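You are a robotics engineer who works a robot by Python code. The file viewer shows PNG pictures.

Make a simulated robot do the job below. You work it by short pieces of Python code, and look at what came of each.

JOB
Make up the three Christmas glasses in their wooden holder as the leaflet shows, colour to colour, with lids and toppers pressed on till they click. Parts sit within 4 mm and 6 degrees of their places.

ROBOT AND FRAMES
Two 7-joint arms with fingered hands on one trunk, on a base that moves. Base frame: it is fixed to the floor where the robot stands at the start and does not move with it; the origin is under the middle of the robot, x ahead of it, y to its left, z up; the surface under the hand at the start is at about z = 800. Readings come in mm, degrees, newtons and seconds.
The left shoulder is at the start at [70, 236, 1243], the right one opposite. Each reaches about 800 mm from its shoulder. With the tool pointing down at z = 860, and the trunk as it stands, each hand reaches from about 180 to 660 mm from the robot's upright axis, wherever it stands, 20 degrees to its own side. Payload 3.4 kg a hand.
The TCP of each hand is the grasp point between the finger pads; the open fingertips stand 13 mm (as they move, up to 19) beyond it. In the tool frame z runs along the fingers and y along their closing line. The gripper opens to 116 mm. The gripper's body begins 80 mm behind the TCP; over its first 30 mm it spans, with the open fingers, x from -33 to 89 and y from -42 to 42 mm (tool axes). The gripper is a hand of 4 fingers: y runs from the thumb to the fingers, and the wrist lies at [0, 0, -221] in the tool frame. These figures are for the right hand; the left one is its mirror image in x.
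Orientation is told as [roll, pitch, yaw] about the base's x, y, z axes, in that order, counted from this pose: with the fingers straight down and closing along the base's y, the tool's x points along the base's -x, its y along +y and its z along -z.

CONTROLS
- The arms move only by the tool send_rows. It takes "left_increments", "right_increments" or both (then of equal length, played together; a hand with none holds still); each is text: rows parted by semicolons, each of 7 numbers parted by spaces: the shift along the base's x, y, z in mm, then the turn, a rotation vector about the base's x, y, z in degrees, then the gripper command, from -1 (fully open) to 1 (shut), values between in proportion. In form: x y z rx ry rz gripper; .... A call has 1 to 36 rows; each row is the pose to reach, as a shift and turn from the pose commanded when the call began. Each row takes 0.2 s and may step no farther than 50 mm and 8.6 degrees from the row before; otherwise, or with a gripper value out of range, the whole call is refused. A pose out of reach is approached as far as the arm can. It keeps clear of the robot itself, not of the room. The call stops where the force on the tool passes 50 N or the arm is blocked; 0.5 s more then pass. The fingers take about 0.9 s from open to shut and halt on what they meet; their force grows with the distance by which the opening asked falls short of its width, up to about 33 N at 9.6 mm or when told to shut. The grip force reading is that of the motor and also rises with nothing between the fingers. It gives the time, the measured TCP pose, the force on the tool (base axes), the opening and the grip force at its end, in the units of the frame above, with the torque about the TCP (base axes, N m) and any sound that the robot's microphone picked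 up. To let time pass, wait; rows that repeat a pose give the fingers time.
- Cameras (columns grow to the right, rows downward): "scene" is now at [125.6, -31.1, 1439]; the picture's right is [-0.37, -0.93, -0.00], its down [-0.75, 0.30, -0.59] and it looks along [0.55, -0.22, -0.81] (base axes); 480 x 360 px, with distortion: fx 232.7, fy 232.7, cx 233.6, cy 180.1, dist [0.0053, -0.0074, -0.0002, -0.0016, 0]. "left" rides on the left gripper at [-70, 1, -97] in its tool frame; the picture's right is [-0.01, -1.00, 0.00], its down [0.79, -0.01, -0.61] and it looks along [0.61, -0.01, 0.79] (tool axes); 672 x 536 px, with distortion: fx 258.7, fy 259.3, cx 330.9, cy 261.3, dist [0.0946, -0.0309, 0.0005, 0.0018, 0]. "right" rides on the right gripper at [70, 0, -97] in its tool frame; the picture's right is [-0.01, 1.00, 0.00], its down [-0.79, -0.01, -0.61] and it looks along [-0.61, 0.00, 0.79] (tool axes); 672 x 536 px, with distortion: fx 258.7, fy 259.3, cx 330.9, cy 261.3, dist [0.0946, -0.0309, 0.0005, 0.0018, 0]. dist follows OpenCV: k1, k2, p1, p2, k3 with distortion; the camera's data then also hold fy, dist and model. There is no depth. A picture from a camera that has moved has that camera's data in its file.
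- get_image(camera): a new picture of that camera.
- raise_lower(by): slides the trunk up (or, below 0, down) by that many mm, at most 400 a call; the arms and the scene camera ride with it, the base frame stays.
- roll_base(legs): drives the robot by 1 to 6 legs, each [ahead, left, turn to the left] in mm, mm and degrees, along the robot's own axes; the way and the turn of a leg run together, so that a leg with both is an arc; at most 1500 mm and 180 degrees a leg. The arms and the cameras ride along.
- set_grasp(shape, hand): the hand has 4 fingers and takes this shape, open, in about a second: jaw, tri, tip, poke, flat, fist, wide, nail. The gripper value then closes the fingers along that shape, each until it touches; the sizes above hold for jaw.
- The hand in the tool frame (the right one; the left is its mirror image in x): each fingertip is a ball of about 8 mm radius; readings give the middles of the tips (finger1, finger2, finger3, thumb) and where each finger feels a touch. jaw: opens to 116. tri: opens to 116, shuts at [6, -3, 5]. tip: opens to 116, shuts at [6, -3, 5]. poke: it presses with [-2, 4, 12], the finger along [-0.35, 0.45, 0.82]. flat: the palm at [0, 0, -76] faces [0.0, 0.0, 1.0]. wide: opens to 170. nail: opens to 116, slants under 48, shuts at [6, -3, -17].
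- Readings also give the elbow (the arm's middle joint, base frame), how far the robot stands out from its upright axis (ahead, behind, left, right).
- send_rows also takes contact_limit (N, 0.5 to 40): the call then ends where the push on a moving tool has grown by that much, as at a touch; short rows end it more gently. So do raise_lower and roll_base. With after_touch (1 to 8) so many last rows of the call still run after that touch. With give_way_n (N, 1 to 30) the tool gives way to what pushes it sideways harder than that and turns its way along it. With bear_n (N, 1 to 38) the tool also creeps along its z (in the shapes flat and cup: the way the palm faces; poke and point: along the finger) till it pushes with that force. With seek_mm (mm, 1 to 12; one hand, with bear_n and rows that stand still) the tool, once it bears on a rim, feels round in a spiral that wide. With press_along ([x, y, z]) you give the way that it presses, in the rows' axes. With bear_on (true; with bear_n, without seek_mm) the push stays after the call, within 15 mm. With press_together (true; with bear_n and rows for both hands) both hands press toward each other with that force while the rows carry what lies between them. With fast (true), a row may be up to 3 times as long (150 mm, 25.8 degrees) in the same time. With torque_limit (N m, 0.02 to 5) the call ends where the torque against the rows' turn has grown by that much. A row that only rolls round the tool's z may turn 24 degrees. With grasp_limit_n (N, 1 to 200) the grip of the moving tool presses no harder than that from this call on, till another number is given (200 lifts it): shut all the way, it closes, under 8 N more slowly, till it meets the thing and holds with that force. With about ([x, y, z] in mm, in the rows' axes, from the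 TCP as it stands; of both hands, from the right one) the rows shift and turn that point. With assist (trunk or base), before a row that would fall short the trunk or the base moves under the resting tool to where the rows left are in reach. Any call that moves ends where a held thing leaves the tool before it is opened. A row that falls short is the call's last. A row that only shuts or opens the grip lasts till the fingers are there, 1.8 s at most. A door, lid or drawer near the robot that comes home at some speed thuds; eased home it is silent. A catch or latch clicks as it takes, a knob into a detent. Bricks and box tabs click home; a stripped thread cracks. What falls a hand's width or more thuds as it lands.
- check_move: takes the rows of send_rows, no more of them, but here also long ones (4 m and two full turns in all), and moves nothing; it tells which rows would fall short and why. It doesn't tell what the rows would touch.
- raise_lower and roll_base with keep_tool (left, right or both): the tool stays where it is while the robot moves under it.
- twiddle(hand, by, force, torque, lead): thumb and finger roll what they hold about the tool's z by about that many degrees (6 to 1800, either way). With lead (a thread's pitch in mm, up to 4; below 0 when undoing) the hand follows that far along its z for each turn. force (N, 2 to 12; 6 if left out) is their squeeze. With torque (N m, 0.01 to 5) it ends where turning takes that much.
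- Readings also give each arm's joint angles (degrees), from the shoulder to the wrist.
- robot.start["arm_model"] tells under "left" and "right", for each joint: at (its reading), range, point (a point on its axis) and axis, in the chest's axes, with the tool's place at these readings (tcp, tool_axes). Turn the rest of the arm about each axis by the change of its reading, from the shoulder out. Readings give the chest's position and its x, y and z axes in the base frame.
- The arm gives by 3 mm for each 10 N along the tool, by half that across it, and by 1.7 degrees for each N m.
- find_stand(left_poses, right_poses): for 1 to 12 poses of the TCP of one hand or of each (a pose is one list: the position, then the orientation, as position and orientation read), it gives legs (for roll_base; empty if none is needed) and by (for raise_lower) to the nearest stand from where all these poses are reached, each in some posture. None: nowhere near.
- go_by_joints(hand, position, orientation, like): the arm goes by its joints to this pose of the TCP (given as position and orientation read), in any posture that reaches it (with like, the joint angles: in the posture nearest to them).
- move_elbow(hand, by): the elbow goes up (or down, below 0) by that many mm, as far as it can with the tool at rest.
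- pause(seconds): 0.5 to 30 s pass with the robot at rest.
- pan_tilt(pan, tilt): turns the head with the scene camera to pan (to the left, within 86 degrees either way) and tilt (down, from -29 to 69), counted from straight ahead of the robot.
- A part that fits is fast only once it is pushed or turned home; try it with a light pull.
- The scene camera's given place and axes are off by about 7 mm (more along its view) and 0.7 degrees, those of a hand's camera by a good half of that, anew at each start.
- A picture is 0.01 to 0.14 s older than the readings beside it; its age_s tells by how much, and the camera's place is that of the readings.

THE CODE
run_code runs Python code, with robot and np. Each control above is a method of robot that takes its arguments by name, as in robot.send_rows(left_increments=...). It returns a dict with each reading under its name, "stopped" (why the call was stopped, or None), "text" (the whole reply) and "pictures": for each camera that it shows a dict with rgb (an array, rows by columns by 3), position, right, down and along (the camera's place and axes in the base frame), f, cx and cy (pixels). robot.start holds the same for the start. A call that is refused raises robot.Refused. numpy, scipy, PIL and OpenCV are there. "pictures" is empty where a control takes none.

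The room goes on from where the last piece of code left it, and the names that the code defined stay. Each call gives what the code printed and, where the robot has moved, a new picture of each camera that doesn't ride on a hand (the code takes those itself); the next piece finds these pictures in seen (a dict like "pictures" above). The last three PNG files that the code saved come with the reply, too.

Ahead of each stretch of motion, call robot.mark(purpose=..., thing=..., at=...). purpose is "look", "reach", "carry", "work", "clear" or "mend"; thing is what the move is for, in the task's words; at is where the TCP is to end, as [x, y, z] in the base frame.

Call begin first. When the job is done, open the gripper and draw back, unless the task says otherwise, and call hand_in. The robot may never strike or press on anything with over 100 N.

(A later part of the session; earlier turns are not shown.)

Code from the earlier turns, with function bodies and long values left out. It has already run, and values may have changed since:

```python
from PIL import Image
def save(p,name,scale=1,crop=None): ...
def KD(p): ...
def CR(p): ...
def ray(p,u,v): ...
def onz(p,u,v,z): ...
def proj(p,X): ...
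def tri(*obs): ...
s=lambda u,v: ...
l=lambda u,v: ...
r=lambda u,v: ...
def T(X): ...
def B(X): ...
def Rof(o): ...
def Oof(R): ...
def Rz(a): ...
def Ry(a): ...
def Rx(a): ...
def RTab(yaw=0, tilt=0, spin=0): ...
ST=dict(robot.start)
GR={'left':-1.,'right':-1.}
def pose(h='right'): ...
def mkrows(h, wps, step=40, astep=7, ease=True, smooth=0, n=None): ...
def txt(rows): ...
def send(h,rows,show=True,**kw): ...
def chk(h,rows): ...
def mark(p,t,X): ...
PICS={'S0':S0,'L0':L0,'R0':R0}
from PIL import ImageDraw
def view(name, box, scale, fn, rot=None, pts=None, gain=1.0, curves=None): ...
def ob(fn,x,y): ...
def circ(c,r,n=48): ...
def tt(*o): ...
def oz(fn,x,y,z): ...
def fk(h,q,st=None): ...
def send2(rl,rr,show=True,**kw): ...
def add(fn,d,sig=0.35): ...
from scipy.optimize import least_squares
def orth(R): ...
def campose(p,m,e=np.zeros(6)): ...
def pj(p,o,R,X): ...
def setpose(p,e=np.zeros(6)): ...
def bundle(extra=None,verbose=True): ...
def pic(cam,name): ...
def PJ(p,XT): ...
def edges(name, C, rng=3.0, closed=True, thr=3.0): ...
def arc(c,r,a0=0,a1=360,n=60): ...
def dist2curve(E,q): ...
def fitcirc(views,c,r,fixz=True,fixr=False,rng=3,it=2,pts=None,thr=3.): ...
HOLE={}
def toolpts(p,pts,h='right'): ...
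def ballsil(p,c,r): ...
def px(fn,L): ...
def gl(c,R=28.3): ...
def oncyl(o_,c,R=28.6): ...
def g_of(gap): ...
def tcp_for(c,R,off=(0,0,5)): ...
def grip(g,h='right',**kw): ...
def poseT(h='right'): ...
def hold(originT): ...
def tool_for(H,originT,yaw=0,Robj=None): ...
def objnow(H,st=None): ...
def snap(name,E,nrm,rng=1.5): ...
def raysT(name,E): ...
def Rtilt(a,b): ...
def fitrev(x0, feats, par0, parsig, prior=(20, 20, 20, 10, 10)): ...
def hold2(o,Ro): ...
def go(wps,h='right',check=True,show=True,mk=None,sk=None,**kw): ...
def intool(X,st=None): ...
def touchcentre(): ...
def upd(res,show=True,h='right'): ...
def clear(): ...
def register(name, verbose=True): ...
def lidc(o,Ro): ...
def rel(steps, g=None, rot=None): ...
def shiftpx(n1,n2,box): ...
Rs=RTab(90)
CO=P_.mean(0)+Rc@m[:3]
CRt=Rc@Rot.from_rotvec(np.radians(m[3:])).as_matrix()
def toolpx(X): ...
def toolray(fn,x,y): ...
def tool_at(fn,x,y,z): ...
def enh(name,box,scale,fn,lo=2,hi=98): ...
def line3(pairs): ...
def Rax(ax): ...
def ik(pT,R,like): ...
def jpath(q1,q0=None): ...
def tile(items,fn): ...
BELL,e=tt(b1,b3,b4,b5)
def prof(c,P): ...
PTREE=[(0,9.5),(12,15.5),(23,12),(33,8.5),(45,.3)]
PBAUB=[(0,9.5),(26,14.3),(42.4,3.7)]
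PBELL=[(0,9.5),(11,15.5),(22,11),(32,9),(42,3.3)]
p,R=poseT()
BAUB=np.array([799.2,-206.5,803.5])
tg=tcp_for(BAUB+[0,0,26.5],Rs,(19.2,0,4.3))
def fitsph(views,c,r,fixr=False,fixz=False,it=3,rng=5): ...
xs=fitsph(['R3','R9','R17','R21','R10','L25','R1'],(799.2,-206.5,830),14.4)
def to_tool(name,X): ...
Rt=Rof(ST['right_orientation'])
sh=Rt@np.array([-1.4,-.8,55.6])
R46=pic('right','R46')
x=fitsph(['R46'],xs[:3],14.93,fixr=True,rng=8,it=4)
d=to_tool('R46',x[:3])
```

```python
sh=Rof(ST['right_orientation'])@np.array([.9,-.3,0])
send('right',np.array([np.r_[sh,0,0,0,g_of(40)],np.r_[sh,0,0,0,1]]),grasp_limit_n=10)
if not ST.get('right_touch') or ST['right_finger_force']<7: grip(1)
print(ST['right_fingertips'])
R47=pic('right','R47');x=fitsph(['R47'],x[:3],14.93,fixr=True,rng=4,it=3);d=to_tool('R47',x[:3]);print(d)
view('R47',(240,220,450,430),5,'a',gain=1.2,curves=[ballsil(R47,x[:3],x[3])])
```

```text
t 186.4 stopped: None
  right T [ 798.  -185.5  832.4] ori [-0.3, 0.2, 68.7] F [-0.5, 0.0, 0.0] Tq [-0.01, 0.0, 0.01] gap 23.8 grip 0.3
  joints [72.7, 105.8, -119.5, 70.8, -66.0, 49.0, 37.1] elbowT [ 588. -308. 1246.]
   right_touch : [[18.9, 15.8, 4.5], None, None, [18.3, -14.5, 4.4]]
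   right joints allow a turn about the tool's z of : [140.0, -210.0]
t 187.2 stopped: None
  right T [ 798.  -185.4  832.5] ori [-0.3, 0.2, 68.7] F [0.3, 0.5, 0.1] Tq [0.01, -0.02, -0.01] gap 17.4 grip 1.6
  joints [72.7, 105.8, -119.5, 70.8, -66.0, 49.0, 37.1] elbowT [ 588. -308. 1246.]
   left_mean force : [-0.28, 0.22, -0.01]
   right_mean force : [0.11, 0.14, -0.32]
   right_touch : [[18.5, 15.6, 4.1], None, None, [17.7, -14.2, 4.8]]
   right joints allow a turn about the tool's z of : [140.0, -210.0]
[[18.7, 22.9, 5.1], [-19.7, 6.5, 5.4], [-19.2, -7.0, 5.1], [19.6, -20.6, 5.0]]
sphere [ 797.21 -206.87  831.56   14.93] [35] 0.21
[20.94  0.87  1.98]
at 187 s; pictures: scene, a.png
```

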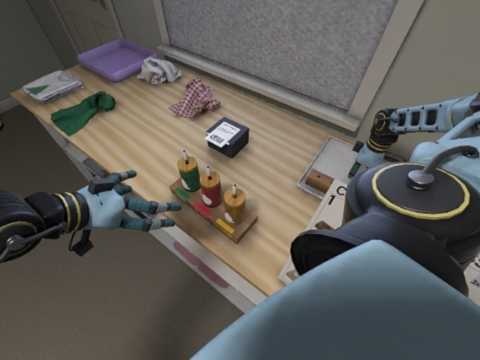

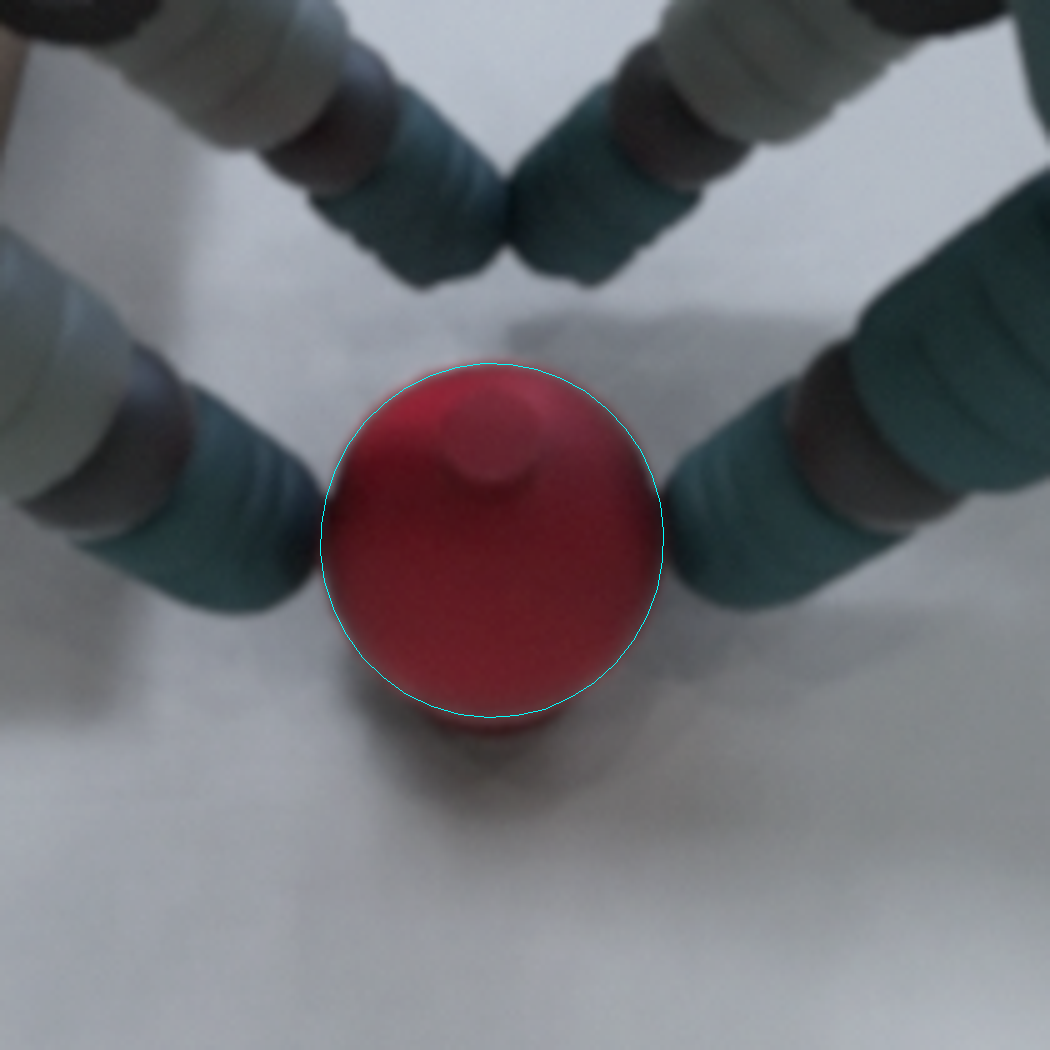

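```python
grip(1,grasp_limit_n=10);print(ST['right_fingertips'])
assert ST['right_finger_force']>4
R48=pic('right','R48');x=fitsph(['R48'],x[:3],14.93,fixr=True,rng=4,it=3);d=to_tool('R48',x[:3]);print(d)
view('L40',(190,290,480,490),4.8,'x',rot=True)
STOP={}
for k,q,u in(('g',(368,131),439.2),('r',(741,139),436.7),('y',(1134,153),430.9)):
    o_,d_=ray(*ob('x',*q));o_=T(o_);d_=T(d_);STOP[k]=o_+d_*(u-o_[0])/d_[0];print(k,STOP[k])
p,R=poseT();H=hold(p+R@np.array([19.3,.8,29.2]))   # origin: the socket's mouth
tp,Rp=tool_for(H,STOP['r']+[0,0,12],0)
go([(p+[0,0,25],None),(p+[-5,20,150],None),((720,-30,1040),None),((540,145,1055),None),(tp+[22,0,16],Rp),(tp,None)],step=40,smooth=.8,mk=('carry','red bauble topper'));clear()
R49=pic('right','R49');L41=pic('left','L41');register('L41');register('R49')
o,Ro=objnow(H);print(o)
view('L41',(300,250,390,370),9,'a',rot=True,gain=1.3)
view('R49',(280,280,400,440),7,'b',gain=1.3)
```

```text
t 187.9 stopped: None
  right T [ 798.  -185.4  832.5] ori [-0.3, 0.2, 68.7] F [0.8, 0.0, -0.8] Tq [0.02, 0.01, 0.01] gap 16.2 grip 10.4
  joints [72.7, 105.8, -119.5, 70.8, -66.0, 49.0, 37.1] elbowT [ 588. -308. 1246.]
   left_mean force : [-0.21, 0.15, 0.1]
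   right_mean force : [0.16, 0.52, -0.07]
   right_touch : [[19.2, 16.8, 3.1], None, None, [18.2, -13.8, 2.6]]
   right joints allow a turn about the tool's z of : [140.0, -210.0]
[[19.5, 21.3, 3.6], [-19.2, 5.1, 4.3], [-18.5, -5.4, 4.9], [19.2, -19.4, 3.9]]
sphere [ 796.64 -206.96  832.84   14.93] [38] 0.27
[21.04  1.43  0.7 ]
g [439.2  221.51 985.59]
r [436.7  133.59 985.17]
y [430.9   43.5  984.99]
t 192.1 stopped: None
  right T [ 441.8  152.4 1026.1] ori [-0.3, 0.2, 68.6] F [-0.5, 0.7, -0.2] Tq [0.03, 0.0, 0.04] gap 15.9 grip 10.0
  joints [68.8, 64.1, -64.2, 108.2, -97.0, 99.2, 123.8] elbowT [ 581. -116. 1205.]
   right_touch : [[18.4, 16.1, 3.0], None, None, [18.2, -13.8, 3.3]]
   right joints allow a turn about the tool's z of : [50.0, -290.0]
  axis to leaflet top (upper arm, forearm, hand) [147. 153. 305.]
reg L41 [ 0.04 -0.12  0.8   0.07 -0.07 -0.05]
reg R49 [-0.41  0.12 -0.49 -0.02 -0.12  0.  ]
[441.1  132.99 996.96]
at 192 s; pictures: scene, x.png, a.png, b.png
```

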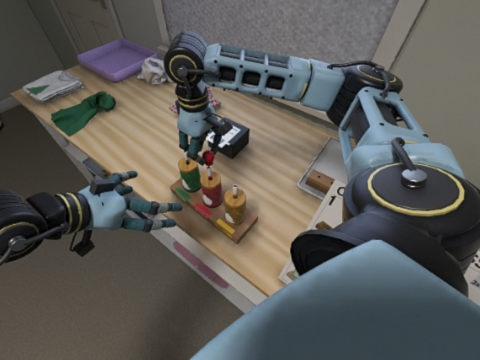

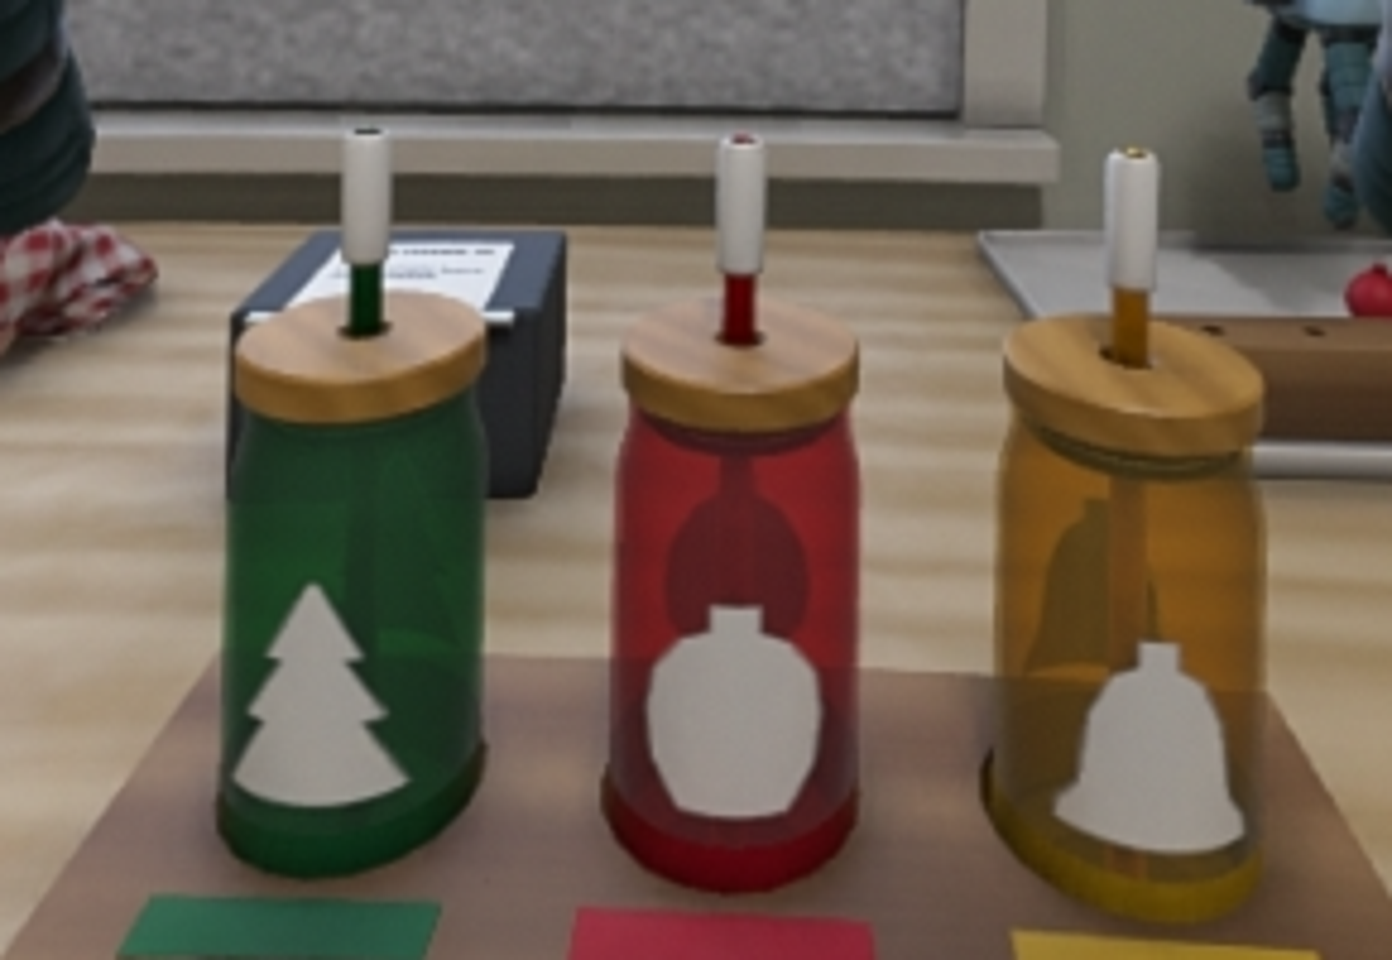

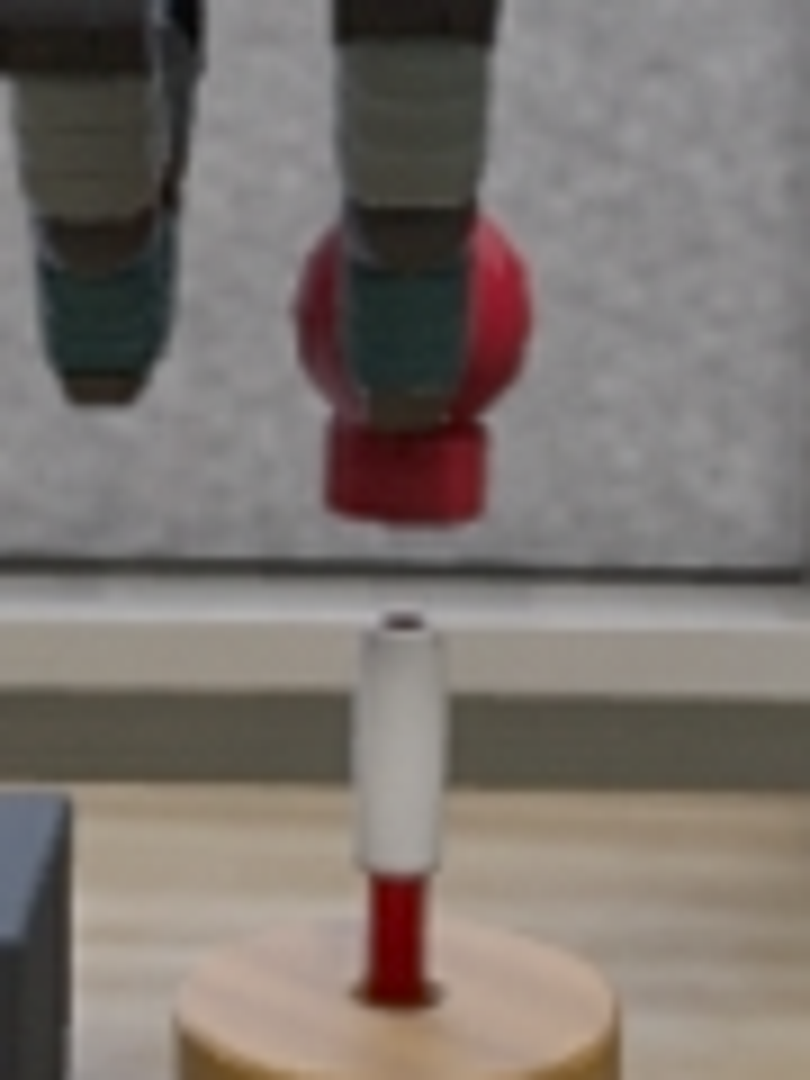

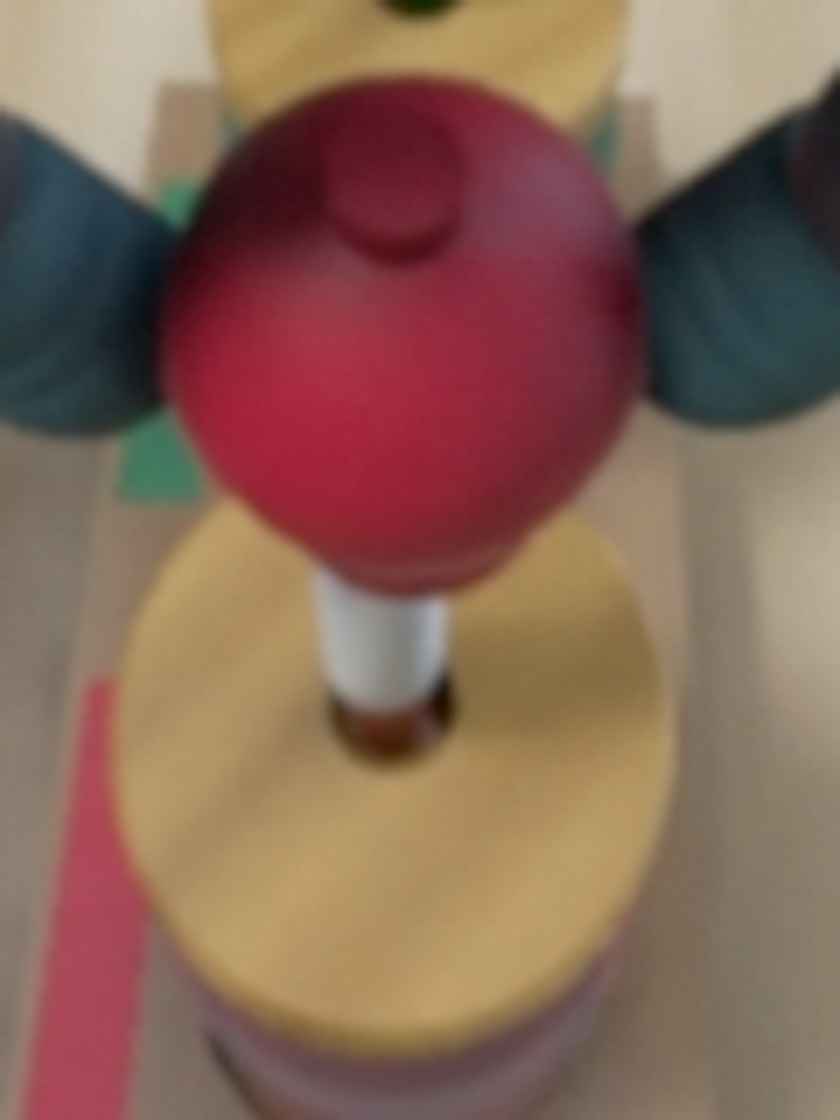

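```python
feats=[('p',px('a',[(413.5,318)]),lambda q:q[0]),('p',px('b',[(402,316)]),lambda q:q[0]),('p',px('b',[(394,172)]),lambda q:q[1]),
('s',px('a',[(327,450),(326,500),(487,450),(485,500)]),lambda q:q[2]),('c',px('a',[(350,519),(405,524),(460,522)]),lambda q:(0,q[2])),
('c',px('b',[(345,582),(415,598),(490,575)]),lambda q:(0,q[2]))]
xt=fitrev(np.r_[o,0,0],feats,[25.3,42.4,9.7],[.5,.7,.3])
feats=[('p',px('a',[(402,622)]),lambda q:0),('s',px('a',[(357,720),(447,720),(356,820),(442,820)]),lambda q:q[0]),('s',px('b',[(317,600),(450,610),(323,670),(446,660)]),lambda q:q[0])]
xs_=fitrev(np.r_[STOP['r'],0,0],feats,[5.5],[.3],prior=(5,5,3,.7,.7))
print(xs_[:3]-xt[:3])
```

```text
fit [438.57 133.44 998.91   0.11  -1.38  24.82  42.73   9.66] sd [0.25 0.19 0.27 0.64 0.43 0.44 0.62 0.15] rms 0.32
fit [436.15 133.2  985.08  -0.06   0.38   5.71] sd [0.22 0.26 0.45 0.62 0.51 0.09] rms 0.16
[ -2.42  -0.24 -13.83]
at 192 s; pictures: none, as the robot has not moved
```

```python
dx,dy=-2.3,-.2
H=hold2(xt[:3],np.eye(3))
mark('work','red bauble topper',T(ST['right_position'])+[dx,dy,-26])
send('right',rel([(dx,dy,-z) for z in (4,8,11,14,16.5,19,21.5,24,26.5,29,31)]),contact_limit=7)
o,_=objnow(H);print(o)
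R50=pic('right','R50');L42=pic('left','L42');register('L42')
view('L42',(300,250,390,370),9,'a',rot=True,gain=1.3)
view('R50',(280,280,400,440),7,'b',gain=1.3)
```

```text
t 195.0 stopped: stopped in row 11 (right hand): the force on the tool changed by as much as was asked; the commanded pose now lies on the row's line, as far along as the tool got
  right T [ 437.5  152.5 1001.3] ori [-0.2, 0.3, 68.6] F [-0.4, -0.5, 1.3] Tq [0.0, 0.01, 0.01] gap 16.0 grip 10.0
  joints [66.0, 63.9, -65.6, 108.1, -99.1, 95.9, 123.8] elbowT [ 580. -119. 1198.]
   right_touch : [[19.3, 15.8, 2.4], None, None, [17.3, -13.8, 3.4]]
   right joints allow a turn about the tool's z of : [50.0, -290.0]
   heard : snap
   stopped in row 11 (right hand) : the force on the tool changed by as much as was asked; the commanded pose now lies on the row's line, as far along as the tool got
[434.3  133.46 974.15]
reg L42 [ 0.15 -0.16  0.87  0.06 -0.07 -0.05]
at 195 s; pictures: scene, a.png, b.png
```

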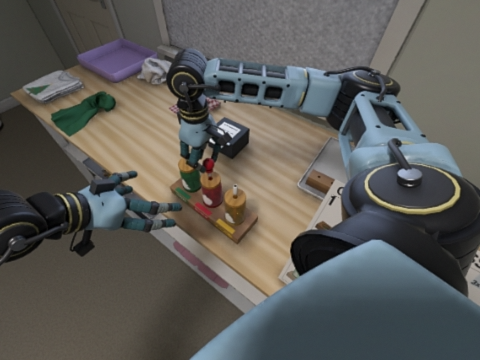

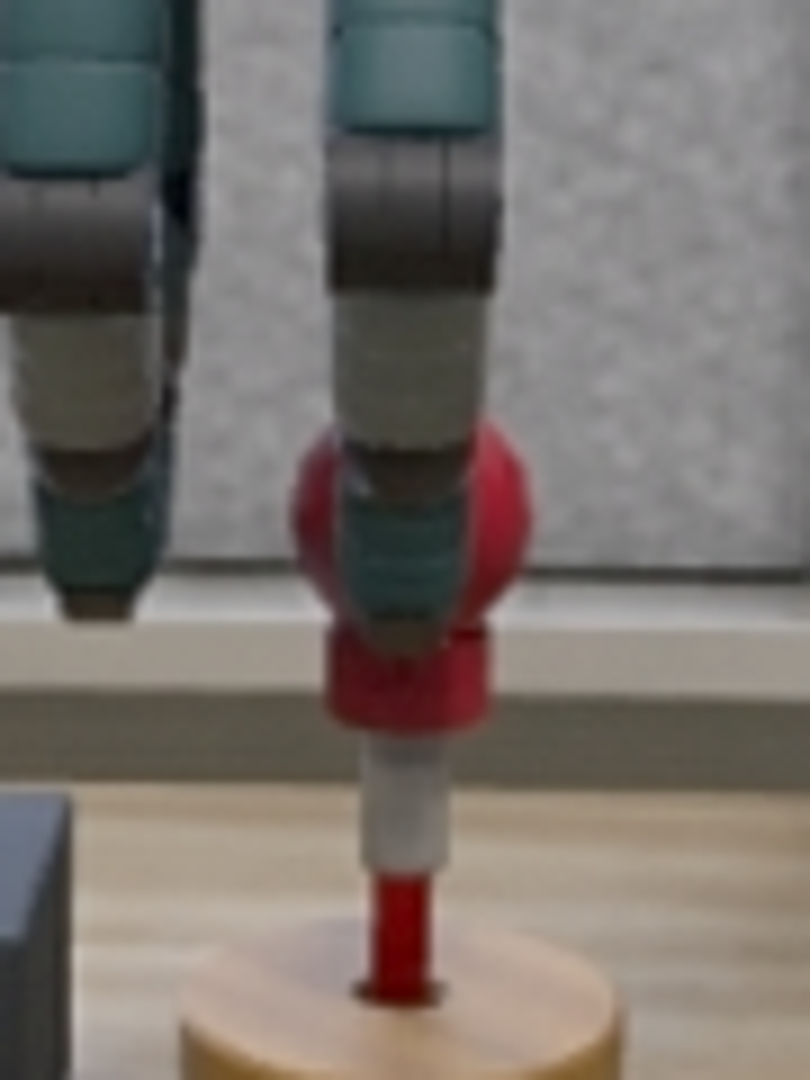

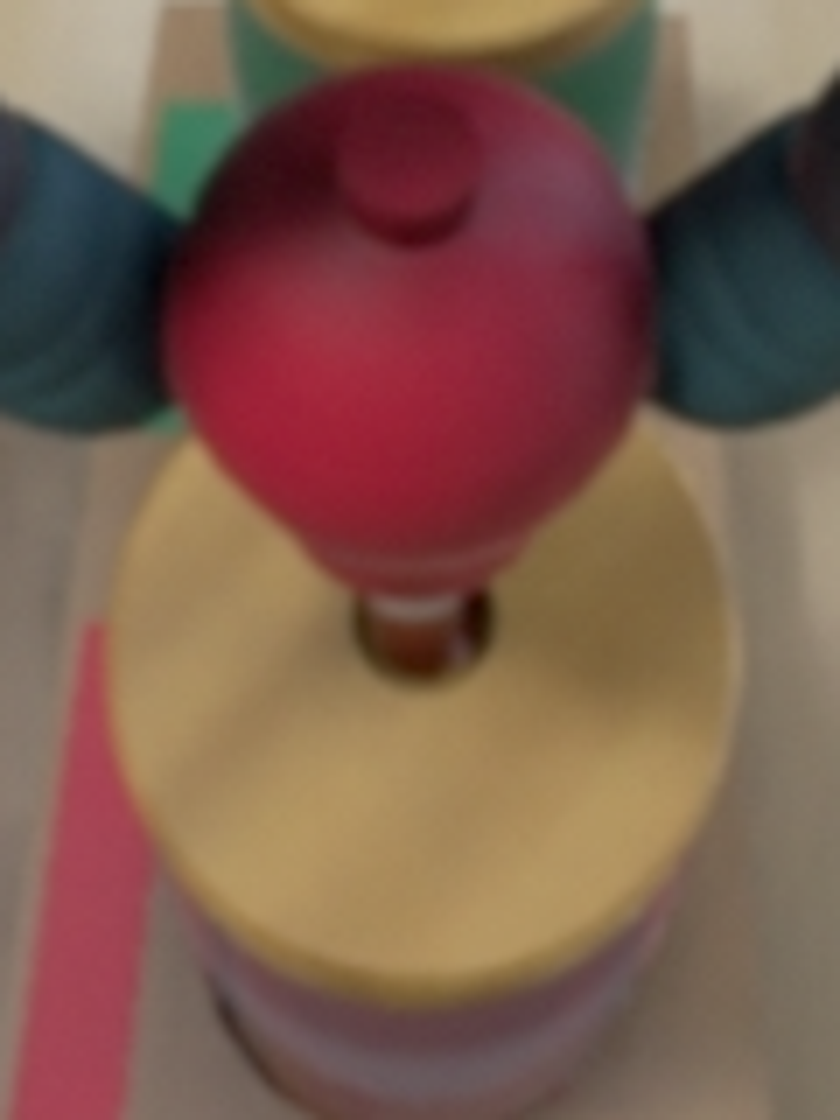

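```python
mark('work','red bauble topper',T(ST['right_position'])+[0,0,4])
send('right',rel([(.3,0,2),(.5,0,4)]))
L43=pic('left','L43');R51=pic('right','R51');register('L43');register('R51')
s1=shiftpx('L42','L43',(340,340,350,352));print('sleeve edge moved px',s1)
view('L43',(300,250,390,480),4.5,'a',rot=True,gain=1.5)
view('R51',(280,280,400,440),7,'b',gain=1.3)
```

```text
t 195.8 stopped: None
  right T [ 438.7  152.4 1004.7] ori [-0.2, 0.2, 68.6] F [0.7, 0.3, -0.9] Tq [-0.01, 0.02, -0.01] gap 15.9 grip 9.9
  joints [66.3, 64.2, -65.3, 108.3, -98.9, 96.3, 123.7] elbowT [ 582. -118. 1197.]
   right_touch : [[19.2, 16.5, 2.7], None, None, [18.4, -13.9, 2.5]]
   right joints allow a turn about the tool's z of : [50.0, -290.0]
reg L43 [ 0.04 -0.12  0.86  0.07 -0.07 -0.05]
reg R51 [-0.12  0.45  0.01 -0.14 -0.09  0.09]
sleeve edge moved px (np.float64(-0.20000000000000018), np.float64(-3.4000000000000004), 0.98)
at 196 s; pictures: scene, a.png, b.png
```

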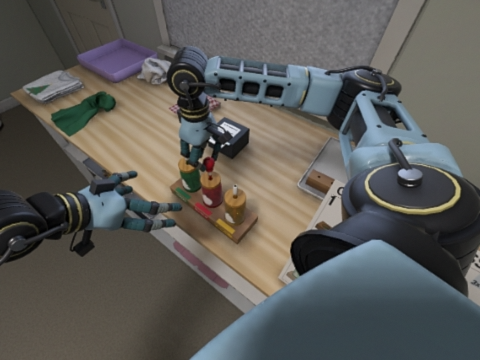

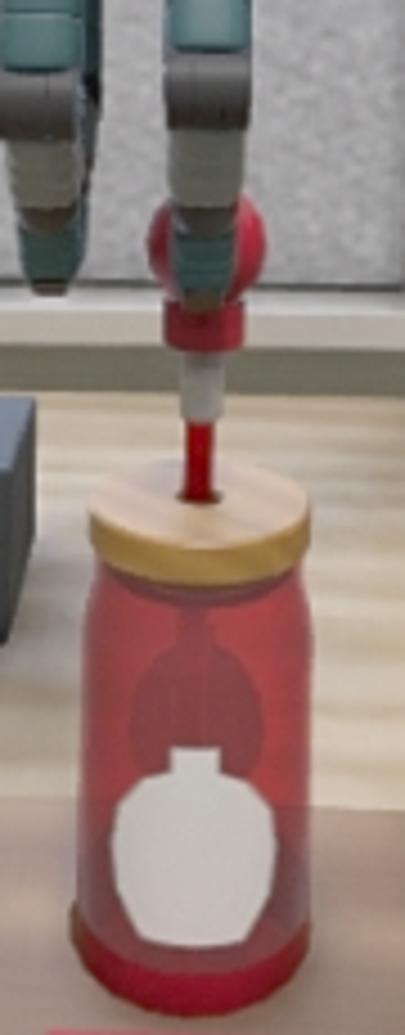

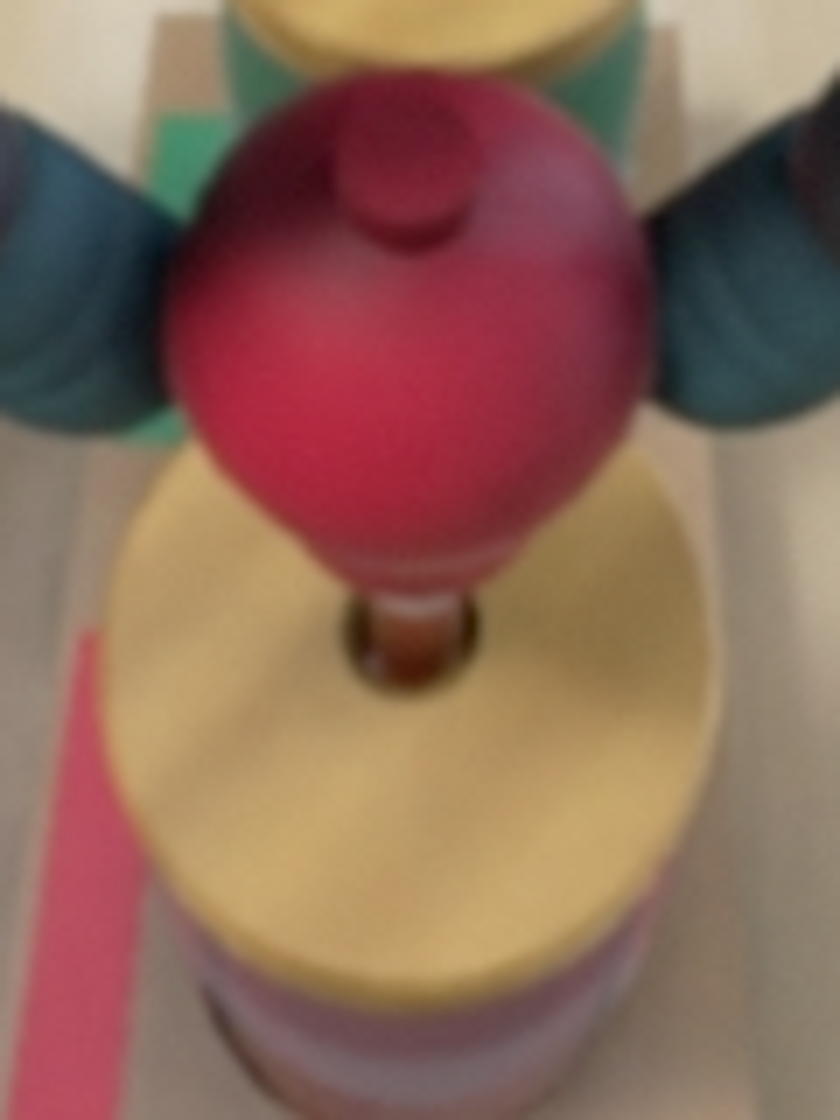

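```python
mark('clear','red bauble topper',T(ST['right_position'])+[0,0,45])
send('right',np.array([np.r_[B((0,0,-2)),0,0,0,1],np.r_[B((0,0,-3.8)),0,0,0,1],np.r_[B((0,0,-3.8)),0,0,0,g_of(46)]]))
p,R=poseT()
TREE=np.array([703.9,-272.9,803.5])
tg=tcp_for(TREE+[0,0,20],Rs,(19.2,0,4.3))
go([(p+[0,0,40],None,None),((520,130,1065),Rs),((690,-80,1030),None),(tg+[0,10,130],None,g_of(42)),(tg+[0,0,62],None)],step=40,smooth=.7,mk=('reach','green tree topper'));clear()
R52=pic('right','R52');L44=pic('left','L44');register('L44')
view('R52',(240,260,450,470),5,'a',gain=1.2,curves=prof(TREE,PTREE))
view('L44',(190,270,480,490),4.8,'b',rot=True,gain=1.3,curves=[arc(HOLE[k][:3],29.9,90,270) for k in 'gry'])
```

```text
t 197.2 stopped: None
  right T [ 437.1  151.6 1000.4] ori [-0.2, 0.2, 68.6] F [0.0, 0.8, -0.3] Tq [-0.02, -0.01, -0.04] gap 46.7 grip 0.0
  joints [66.0, 64.0, -65.5, 108.2, -99.2, 95.9, 123.9] elbowT [ 581. -115. 1196.]
   right joints allow a turn about the tool's z of : [50.0, -290.0]
t 201.4 stopped: None
  right T [ 704.9 -254.9  890.1] ori [0.2, 0.0, 68.7] F [-0.4, -0.8, -0.8] Tq [-0.02, -0.01, -0.03] gap 43.2 grip 0.0
  joints [72.0, 135.4, -111.7, 104.6, -84.6, 53.7, 47.1] elbowT [ 516. -418. 1290.]
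   right joints allow a turn about the tool's z of : [220.0, -220.0]
  axis to leaflet top (upper arm, forearm, hand) [219. 157. 180.]
reg L44 [-0.01 -0.1   0.84  0.06 -0.07 -0.04]
at 201 s; pictures: scene, a.png, b.png
```

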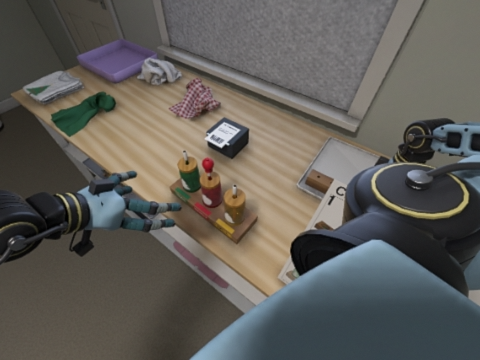

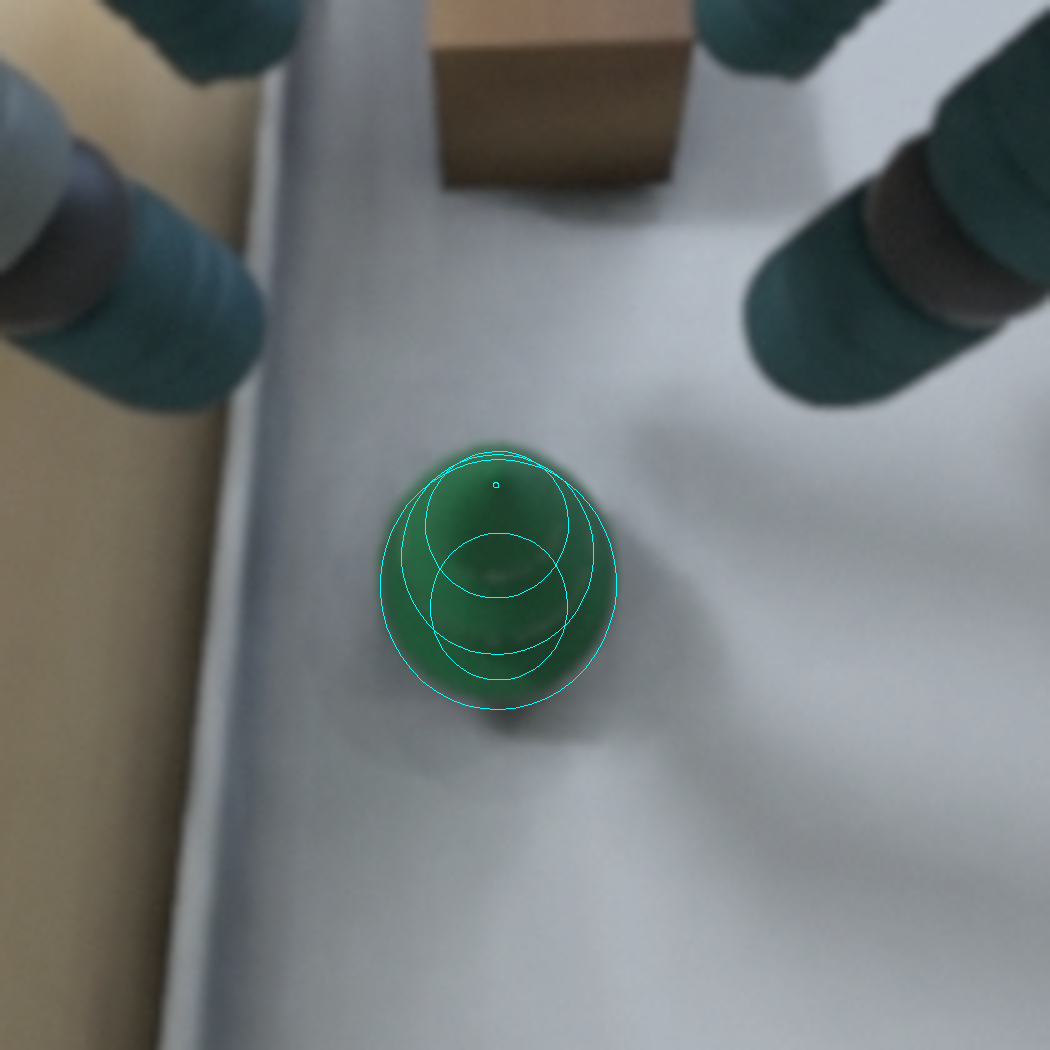

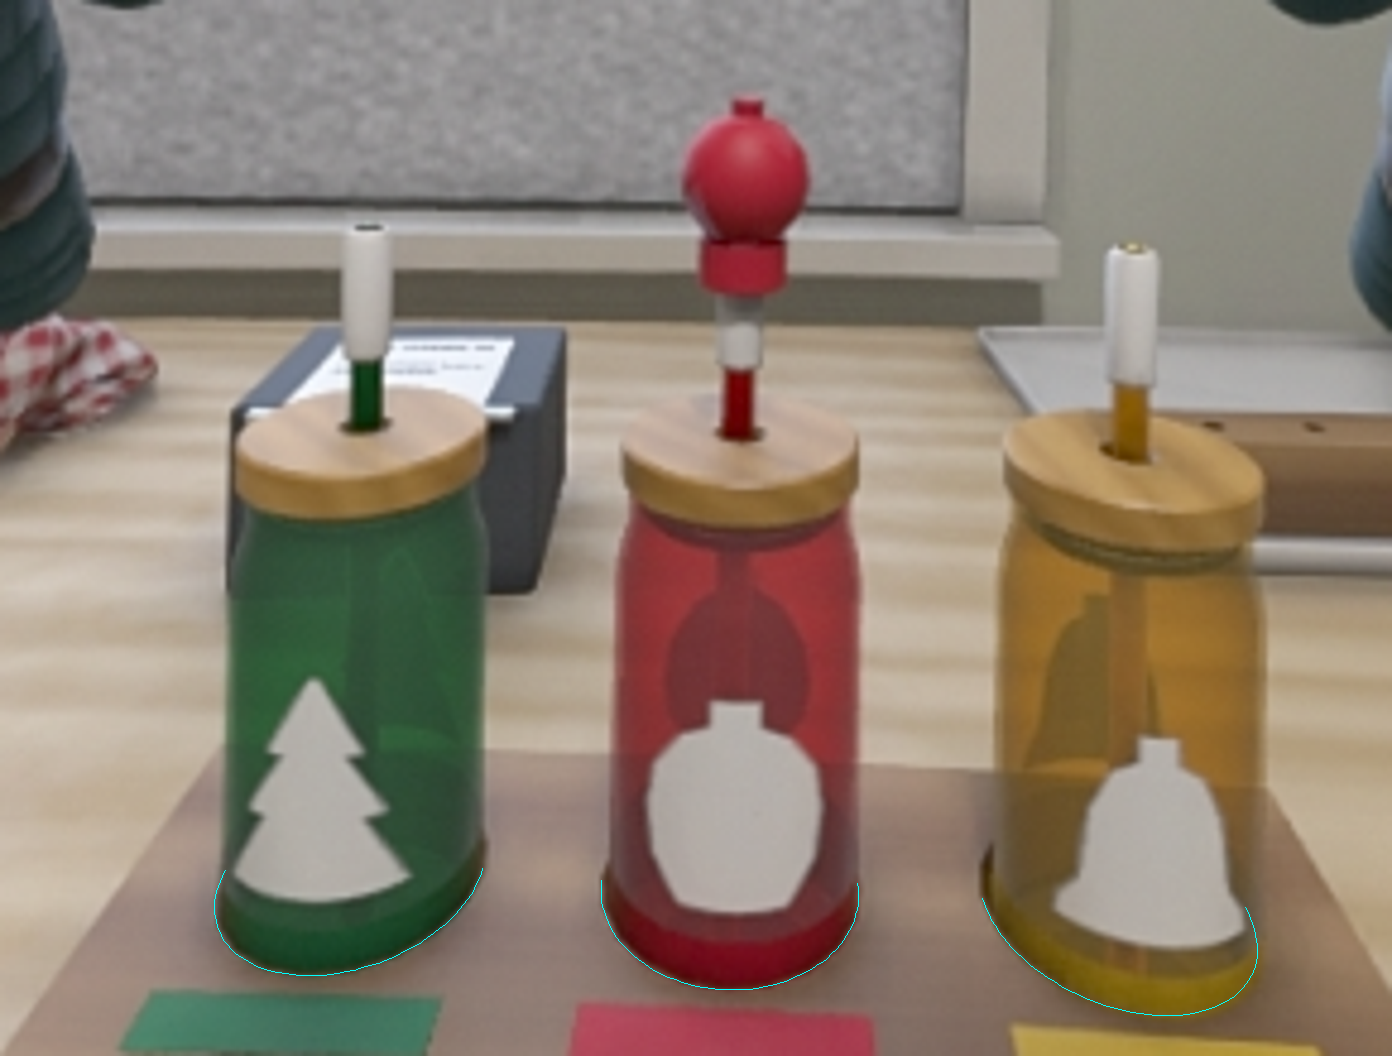

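```python
print(poseT())
```

```text
(array([ 704.9 , -254.87,  890.1 ]), array([[ 0., -1., -0.],
       [-1., -0., -0.],
       [-0.,  0., -1.]]))
at 201 s; pictures: none, as the robot has not moved
```

```python
pic('right','R53')
view('R53',None,1.5,'a',curves=prof(TREE,PTREE))
print(intool(TREE),intool(TREE+[0,0,20]))
print(ST['text'][:1500])
print(TREE,PTREE,BELL,PBELL)
```

```text
[18.03  0.72 86.6 ] [18.03  0.79 66.6 ]
t: 201.4
left_position: [302.8, 29.9, 1041.1]
left_orientation: [0.3, 49.7, 158.7]
left_force: [-0.7, 0.0, 0.1]
left_wrist_torque: [0.02, 0.01, 0.03]
left_finger_gap: 115.7
left_finger_force: 0.0
left_shape: jaw
left_fingertips: [[-18.6, 66.1, 5.3], [18.7, 65.8, 5.6], [19.5, -66.2, 5.1], [-19.4, -65.9, 5.1]]
left_joint angles: [69.5, 26.6, -80.2, 108.7, -104.0, 46.2, 86.0]
left_elbow: [-152.9, 166.5, 1160.7]
right_position: [563.3, -494.5, 890.1]
right_orientation: [0.2, 0.0, 68.7]
right_force: [-0.4, -0.8, -0.8]
right_wrist_torque: [-0.02, -0.01, -0.03]
right_finger_gap: 43.2
right_finger_force: 0.0
right_shape: tri
right_fingertips: [[19.1, 28.4, 4.6], [-19.3, 28.8, 3.8], [-19.0, -27.4, 5.3], [18.7, -29.8, 3.7]]
right_joint angles: [72.0, 135.4, -111.7, 104.6, -84.6, 53.7, 47.1]
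right_elbow: [327.8, -577.2, 1289.7]
right joints allow a turn about the tool's z of: [220.0, -220.0]
trunk travel left (down, up): [-752.0, 188.0]
robot x, y, heading: [-15.1, -273.8, 61.2]
stands out: [496.0, 263.0, 392.0, 679.0]
chest position: [-11.9, -272.4, 1245.9]
chest axes: [[0.4854, 0.8743, -0.0011], [-0.8743, 0.4854, 0.0015], [0.0018, 0.0002, 1.0]]
head pan, tilt: [-44.9, 51.9]
[ 703.9 -272.9  803.5] [(0, 9.5), (12, 15.5), (23, 12), (33, 8.5), (45, 0.3)] [ 933.56 -408.53  845.5 ] [(0, 9.5), (11, 15.5), (22, 11), (32, 9), (42, 3.3)]
at 201 s; pictures: a.png
```

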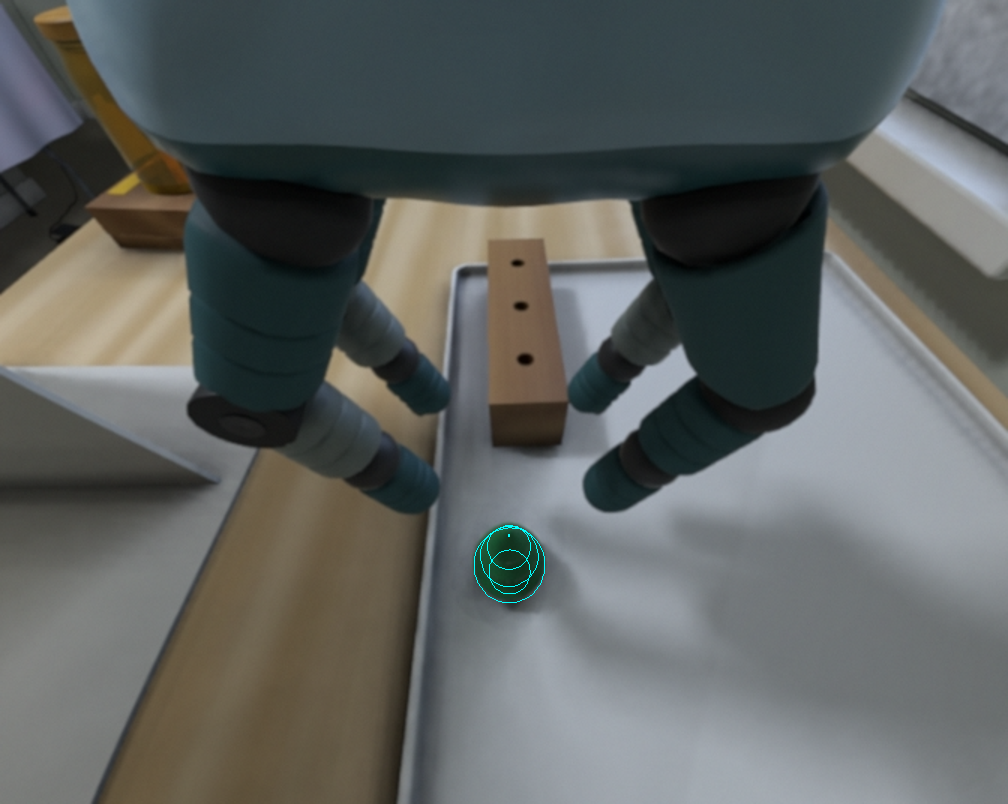

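```python
view('R53',(305,335,375,415),12,'a',gain=1.8)
view('R53',(305,335,375,415),12,'b',gain=1.8,curves=prof(TREE,PTREE))
print([k for k in PICS])
```

```text
['S0', 'L0', 'R0', 'R1', 'S1', 'S2', 'R2', 'L2', 'S3', 'R3', 'L3', 'S4', 'R4', 'R4b', 'L4', 'R5', 'R6', 'R7', 'L5', 'L6', 'R8', 'R9', 'L7', 'R10', 'R11', 'R12', 'L8', 'R13', 'L9', 'R14', 'R15', 'R16', 'L10', 'L11', 'R17', 'L12', 'R18', 'L13', 'R19', 'R20', 'L14', 'L15', 'L16', 'R21', 'L17', 'R22', 'R23', 'L18', 'L19', 'L20', 'R24', 'L21', 'R25', 'R26', 'L22', 'L23', 'L24', 'R27', 'L25', 'R28', 'L26', 'R29', 'R30', 'L27', 'R31', 'L28', 'R32', 'L29', 'R33', 'L30', 'R34', 'L31', 'R35', 'L32', 'S5', 'R36', 'R37', 'R38', 'L33', 'R39', 'L34', 'R40', 'L35', 'R41', 'L36', 'R42', 'L37', 'R43', 'L38', 'R44', 'L39', 'R45', 'L40', 'R46', 'R47', 'R48', 'R49', 'L41', 'R50', 'L42', 'L43', 'R51', 'R52', 'L44', 'R53']
at 201 s; pictures: a.png, b.png
```

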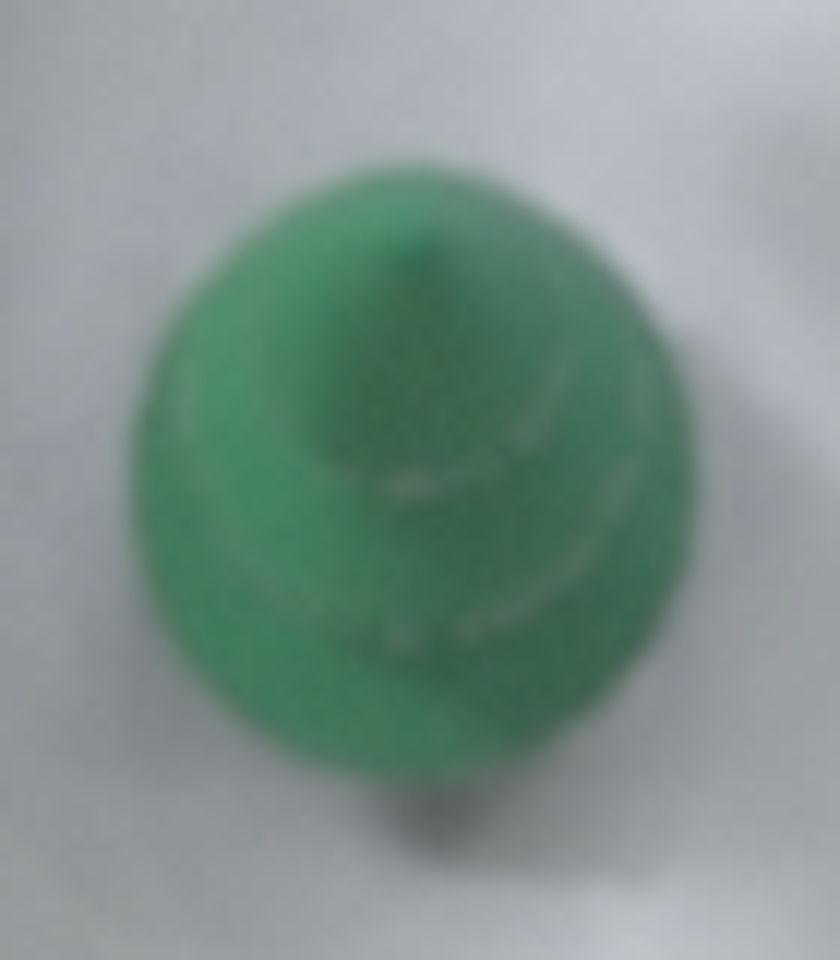

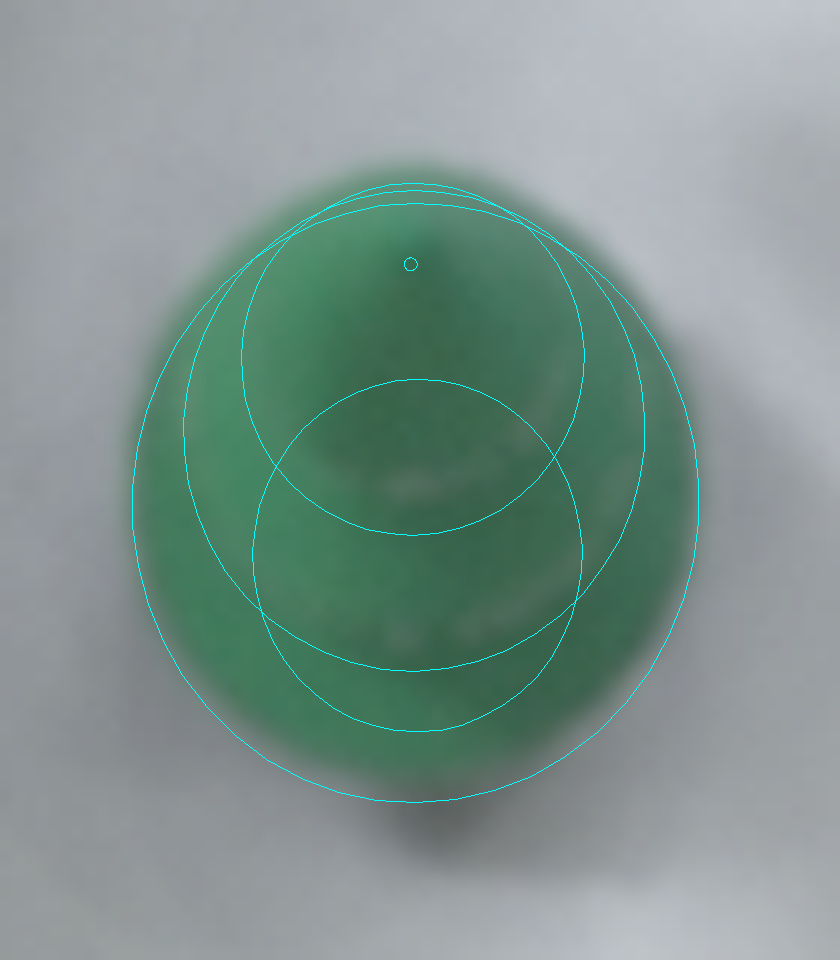

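```python
def crops(X,fn,half=26,sc=5,names=None,maxn=12):
    L=[]
    for n,p in PICS.items():
        if names and n not in names: continue
        try:
            c=T(p['position']);d=np.array(X)-c;dist=np.linalg.norm(d)
            if np.dot(B(X)-p['position'],p['along'])<50: continue
            q=proj(p,B(np.array(X)[None]))[0];Hh,W=p['rgb'].shape[:2]
            if not(20<q[0]<W-20 and 20<q[1]<Hh-20): continue
            el=np.degrees(np.arcsin(-d[2]/dist));L.append((dist,el,n,q))
        except Exception as e: pass
    L.sort(key=lambda t:t[0]/max(np.cos(np.radians(t[1])),.1));print([(n,int(d),int(e)) for d,e,n,q in L[:maxn]])
    im=Image.new('RGB',(4*300,3*300))
    for i,(d,e,n,q) in enumerate(L[:maxn]):
        h=max(10,int(38*259/d));a=Image.fromarray(np.clip(255*(PICS[n]['rgb']/255.)**(1/1.5),0,255).astype(np.uint8)).crop((int(q[0]-h),int(q[1]-h),int(q[0]+h),int(q[1]+h))).resize((300,300),Image.BICUBIC).rotate(180)
        ImageDraw.Draw(a).text((4,4),n,fill=(255,0,0));im.paste(a,(i%4*300,i//4*300))
    im.save(fn+'.png')
crops(TREE+[0,0,22],'a');crops(BELL-[0,0,20],'b')
```

```text
[('R19', 166, 36), ('R18', 166, 36), ('R22', 225, 25), ('R4b', 230, 47), ('R4', 230, 47), ('R15', 275, 38), ('R11', 280, 37), ('R10', 280, 37), ('R14', 280, 37), ('R21', 270, 40), ('R17', 223, 52), ('R13', 335, 50)]
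[('R24', 306, 31), ('R15', 210, 54), ('R14', 211, 54), ('R4b', 203, 56), ('R4', 204, 56), ('R9', 400, 40), ('R13', 285, 64), ('R3', 302, 68), ('R0', 726, 34), ('R1', 645, 43), ('L41', 985, 13), ('L23', 985, 13)]
at 201 s; pictures: a.png, b.png
```

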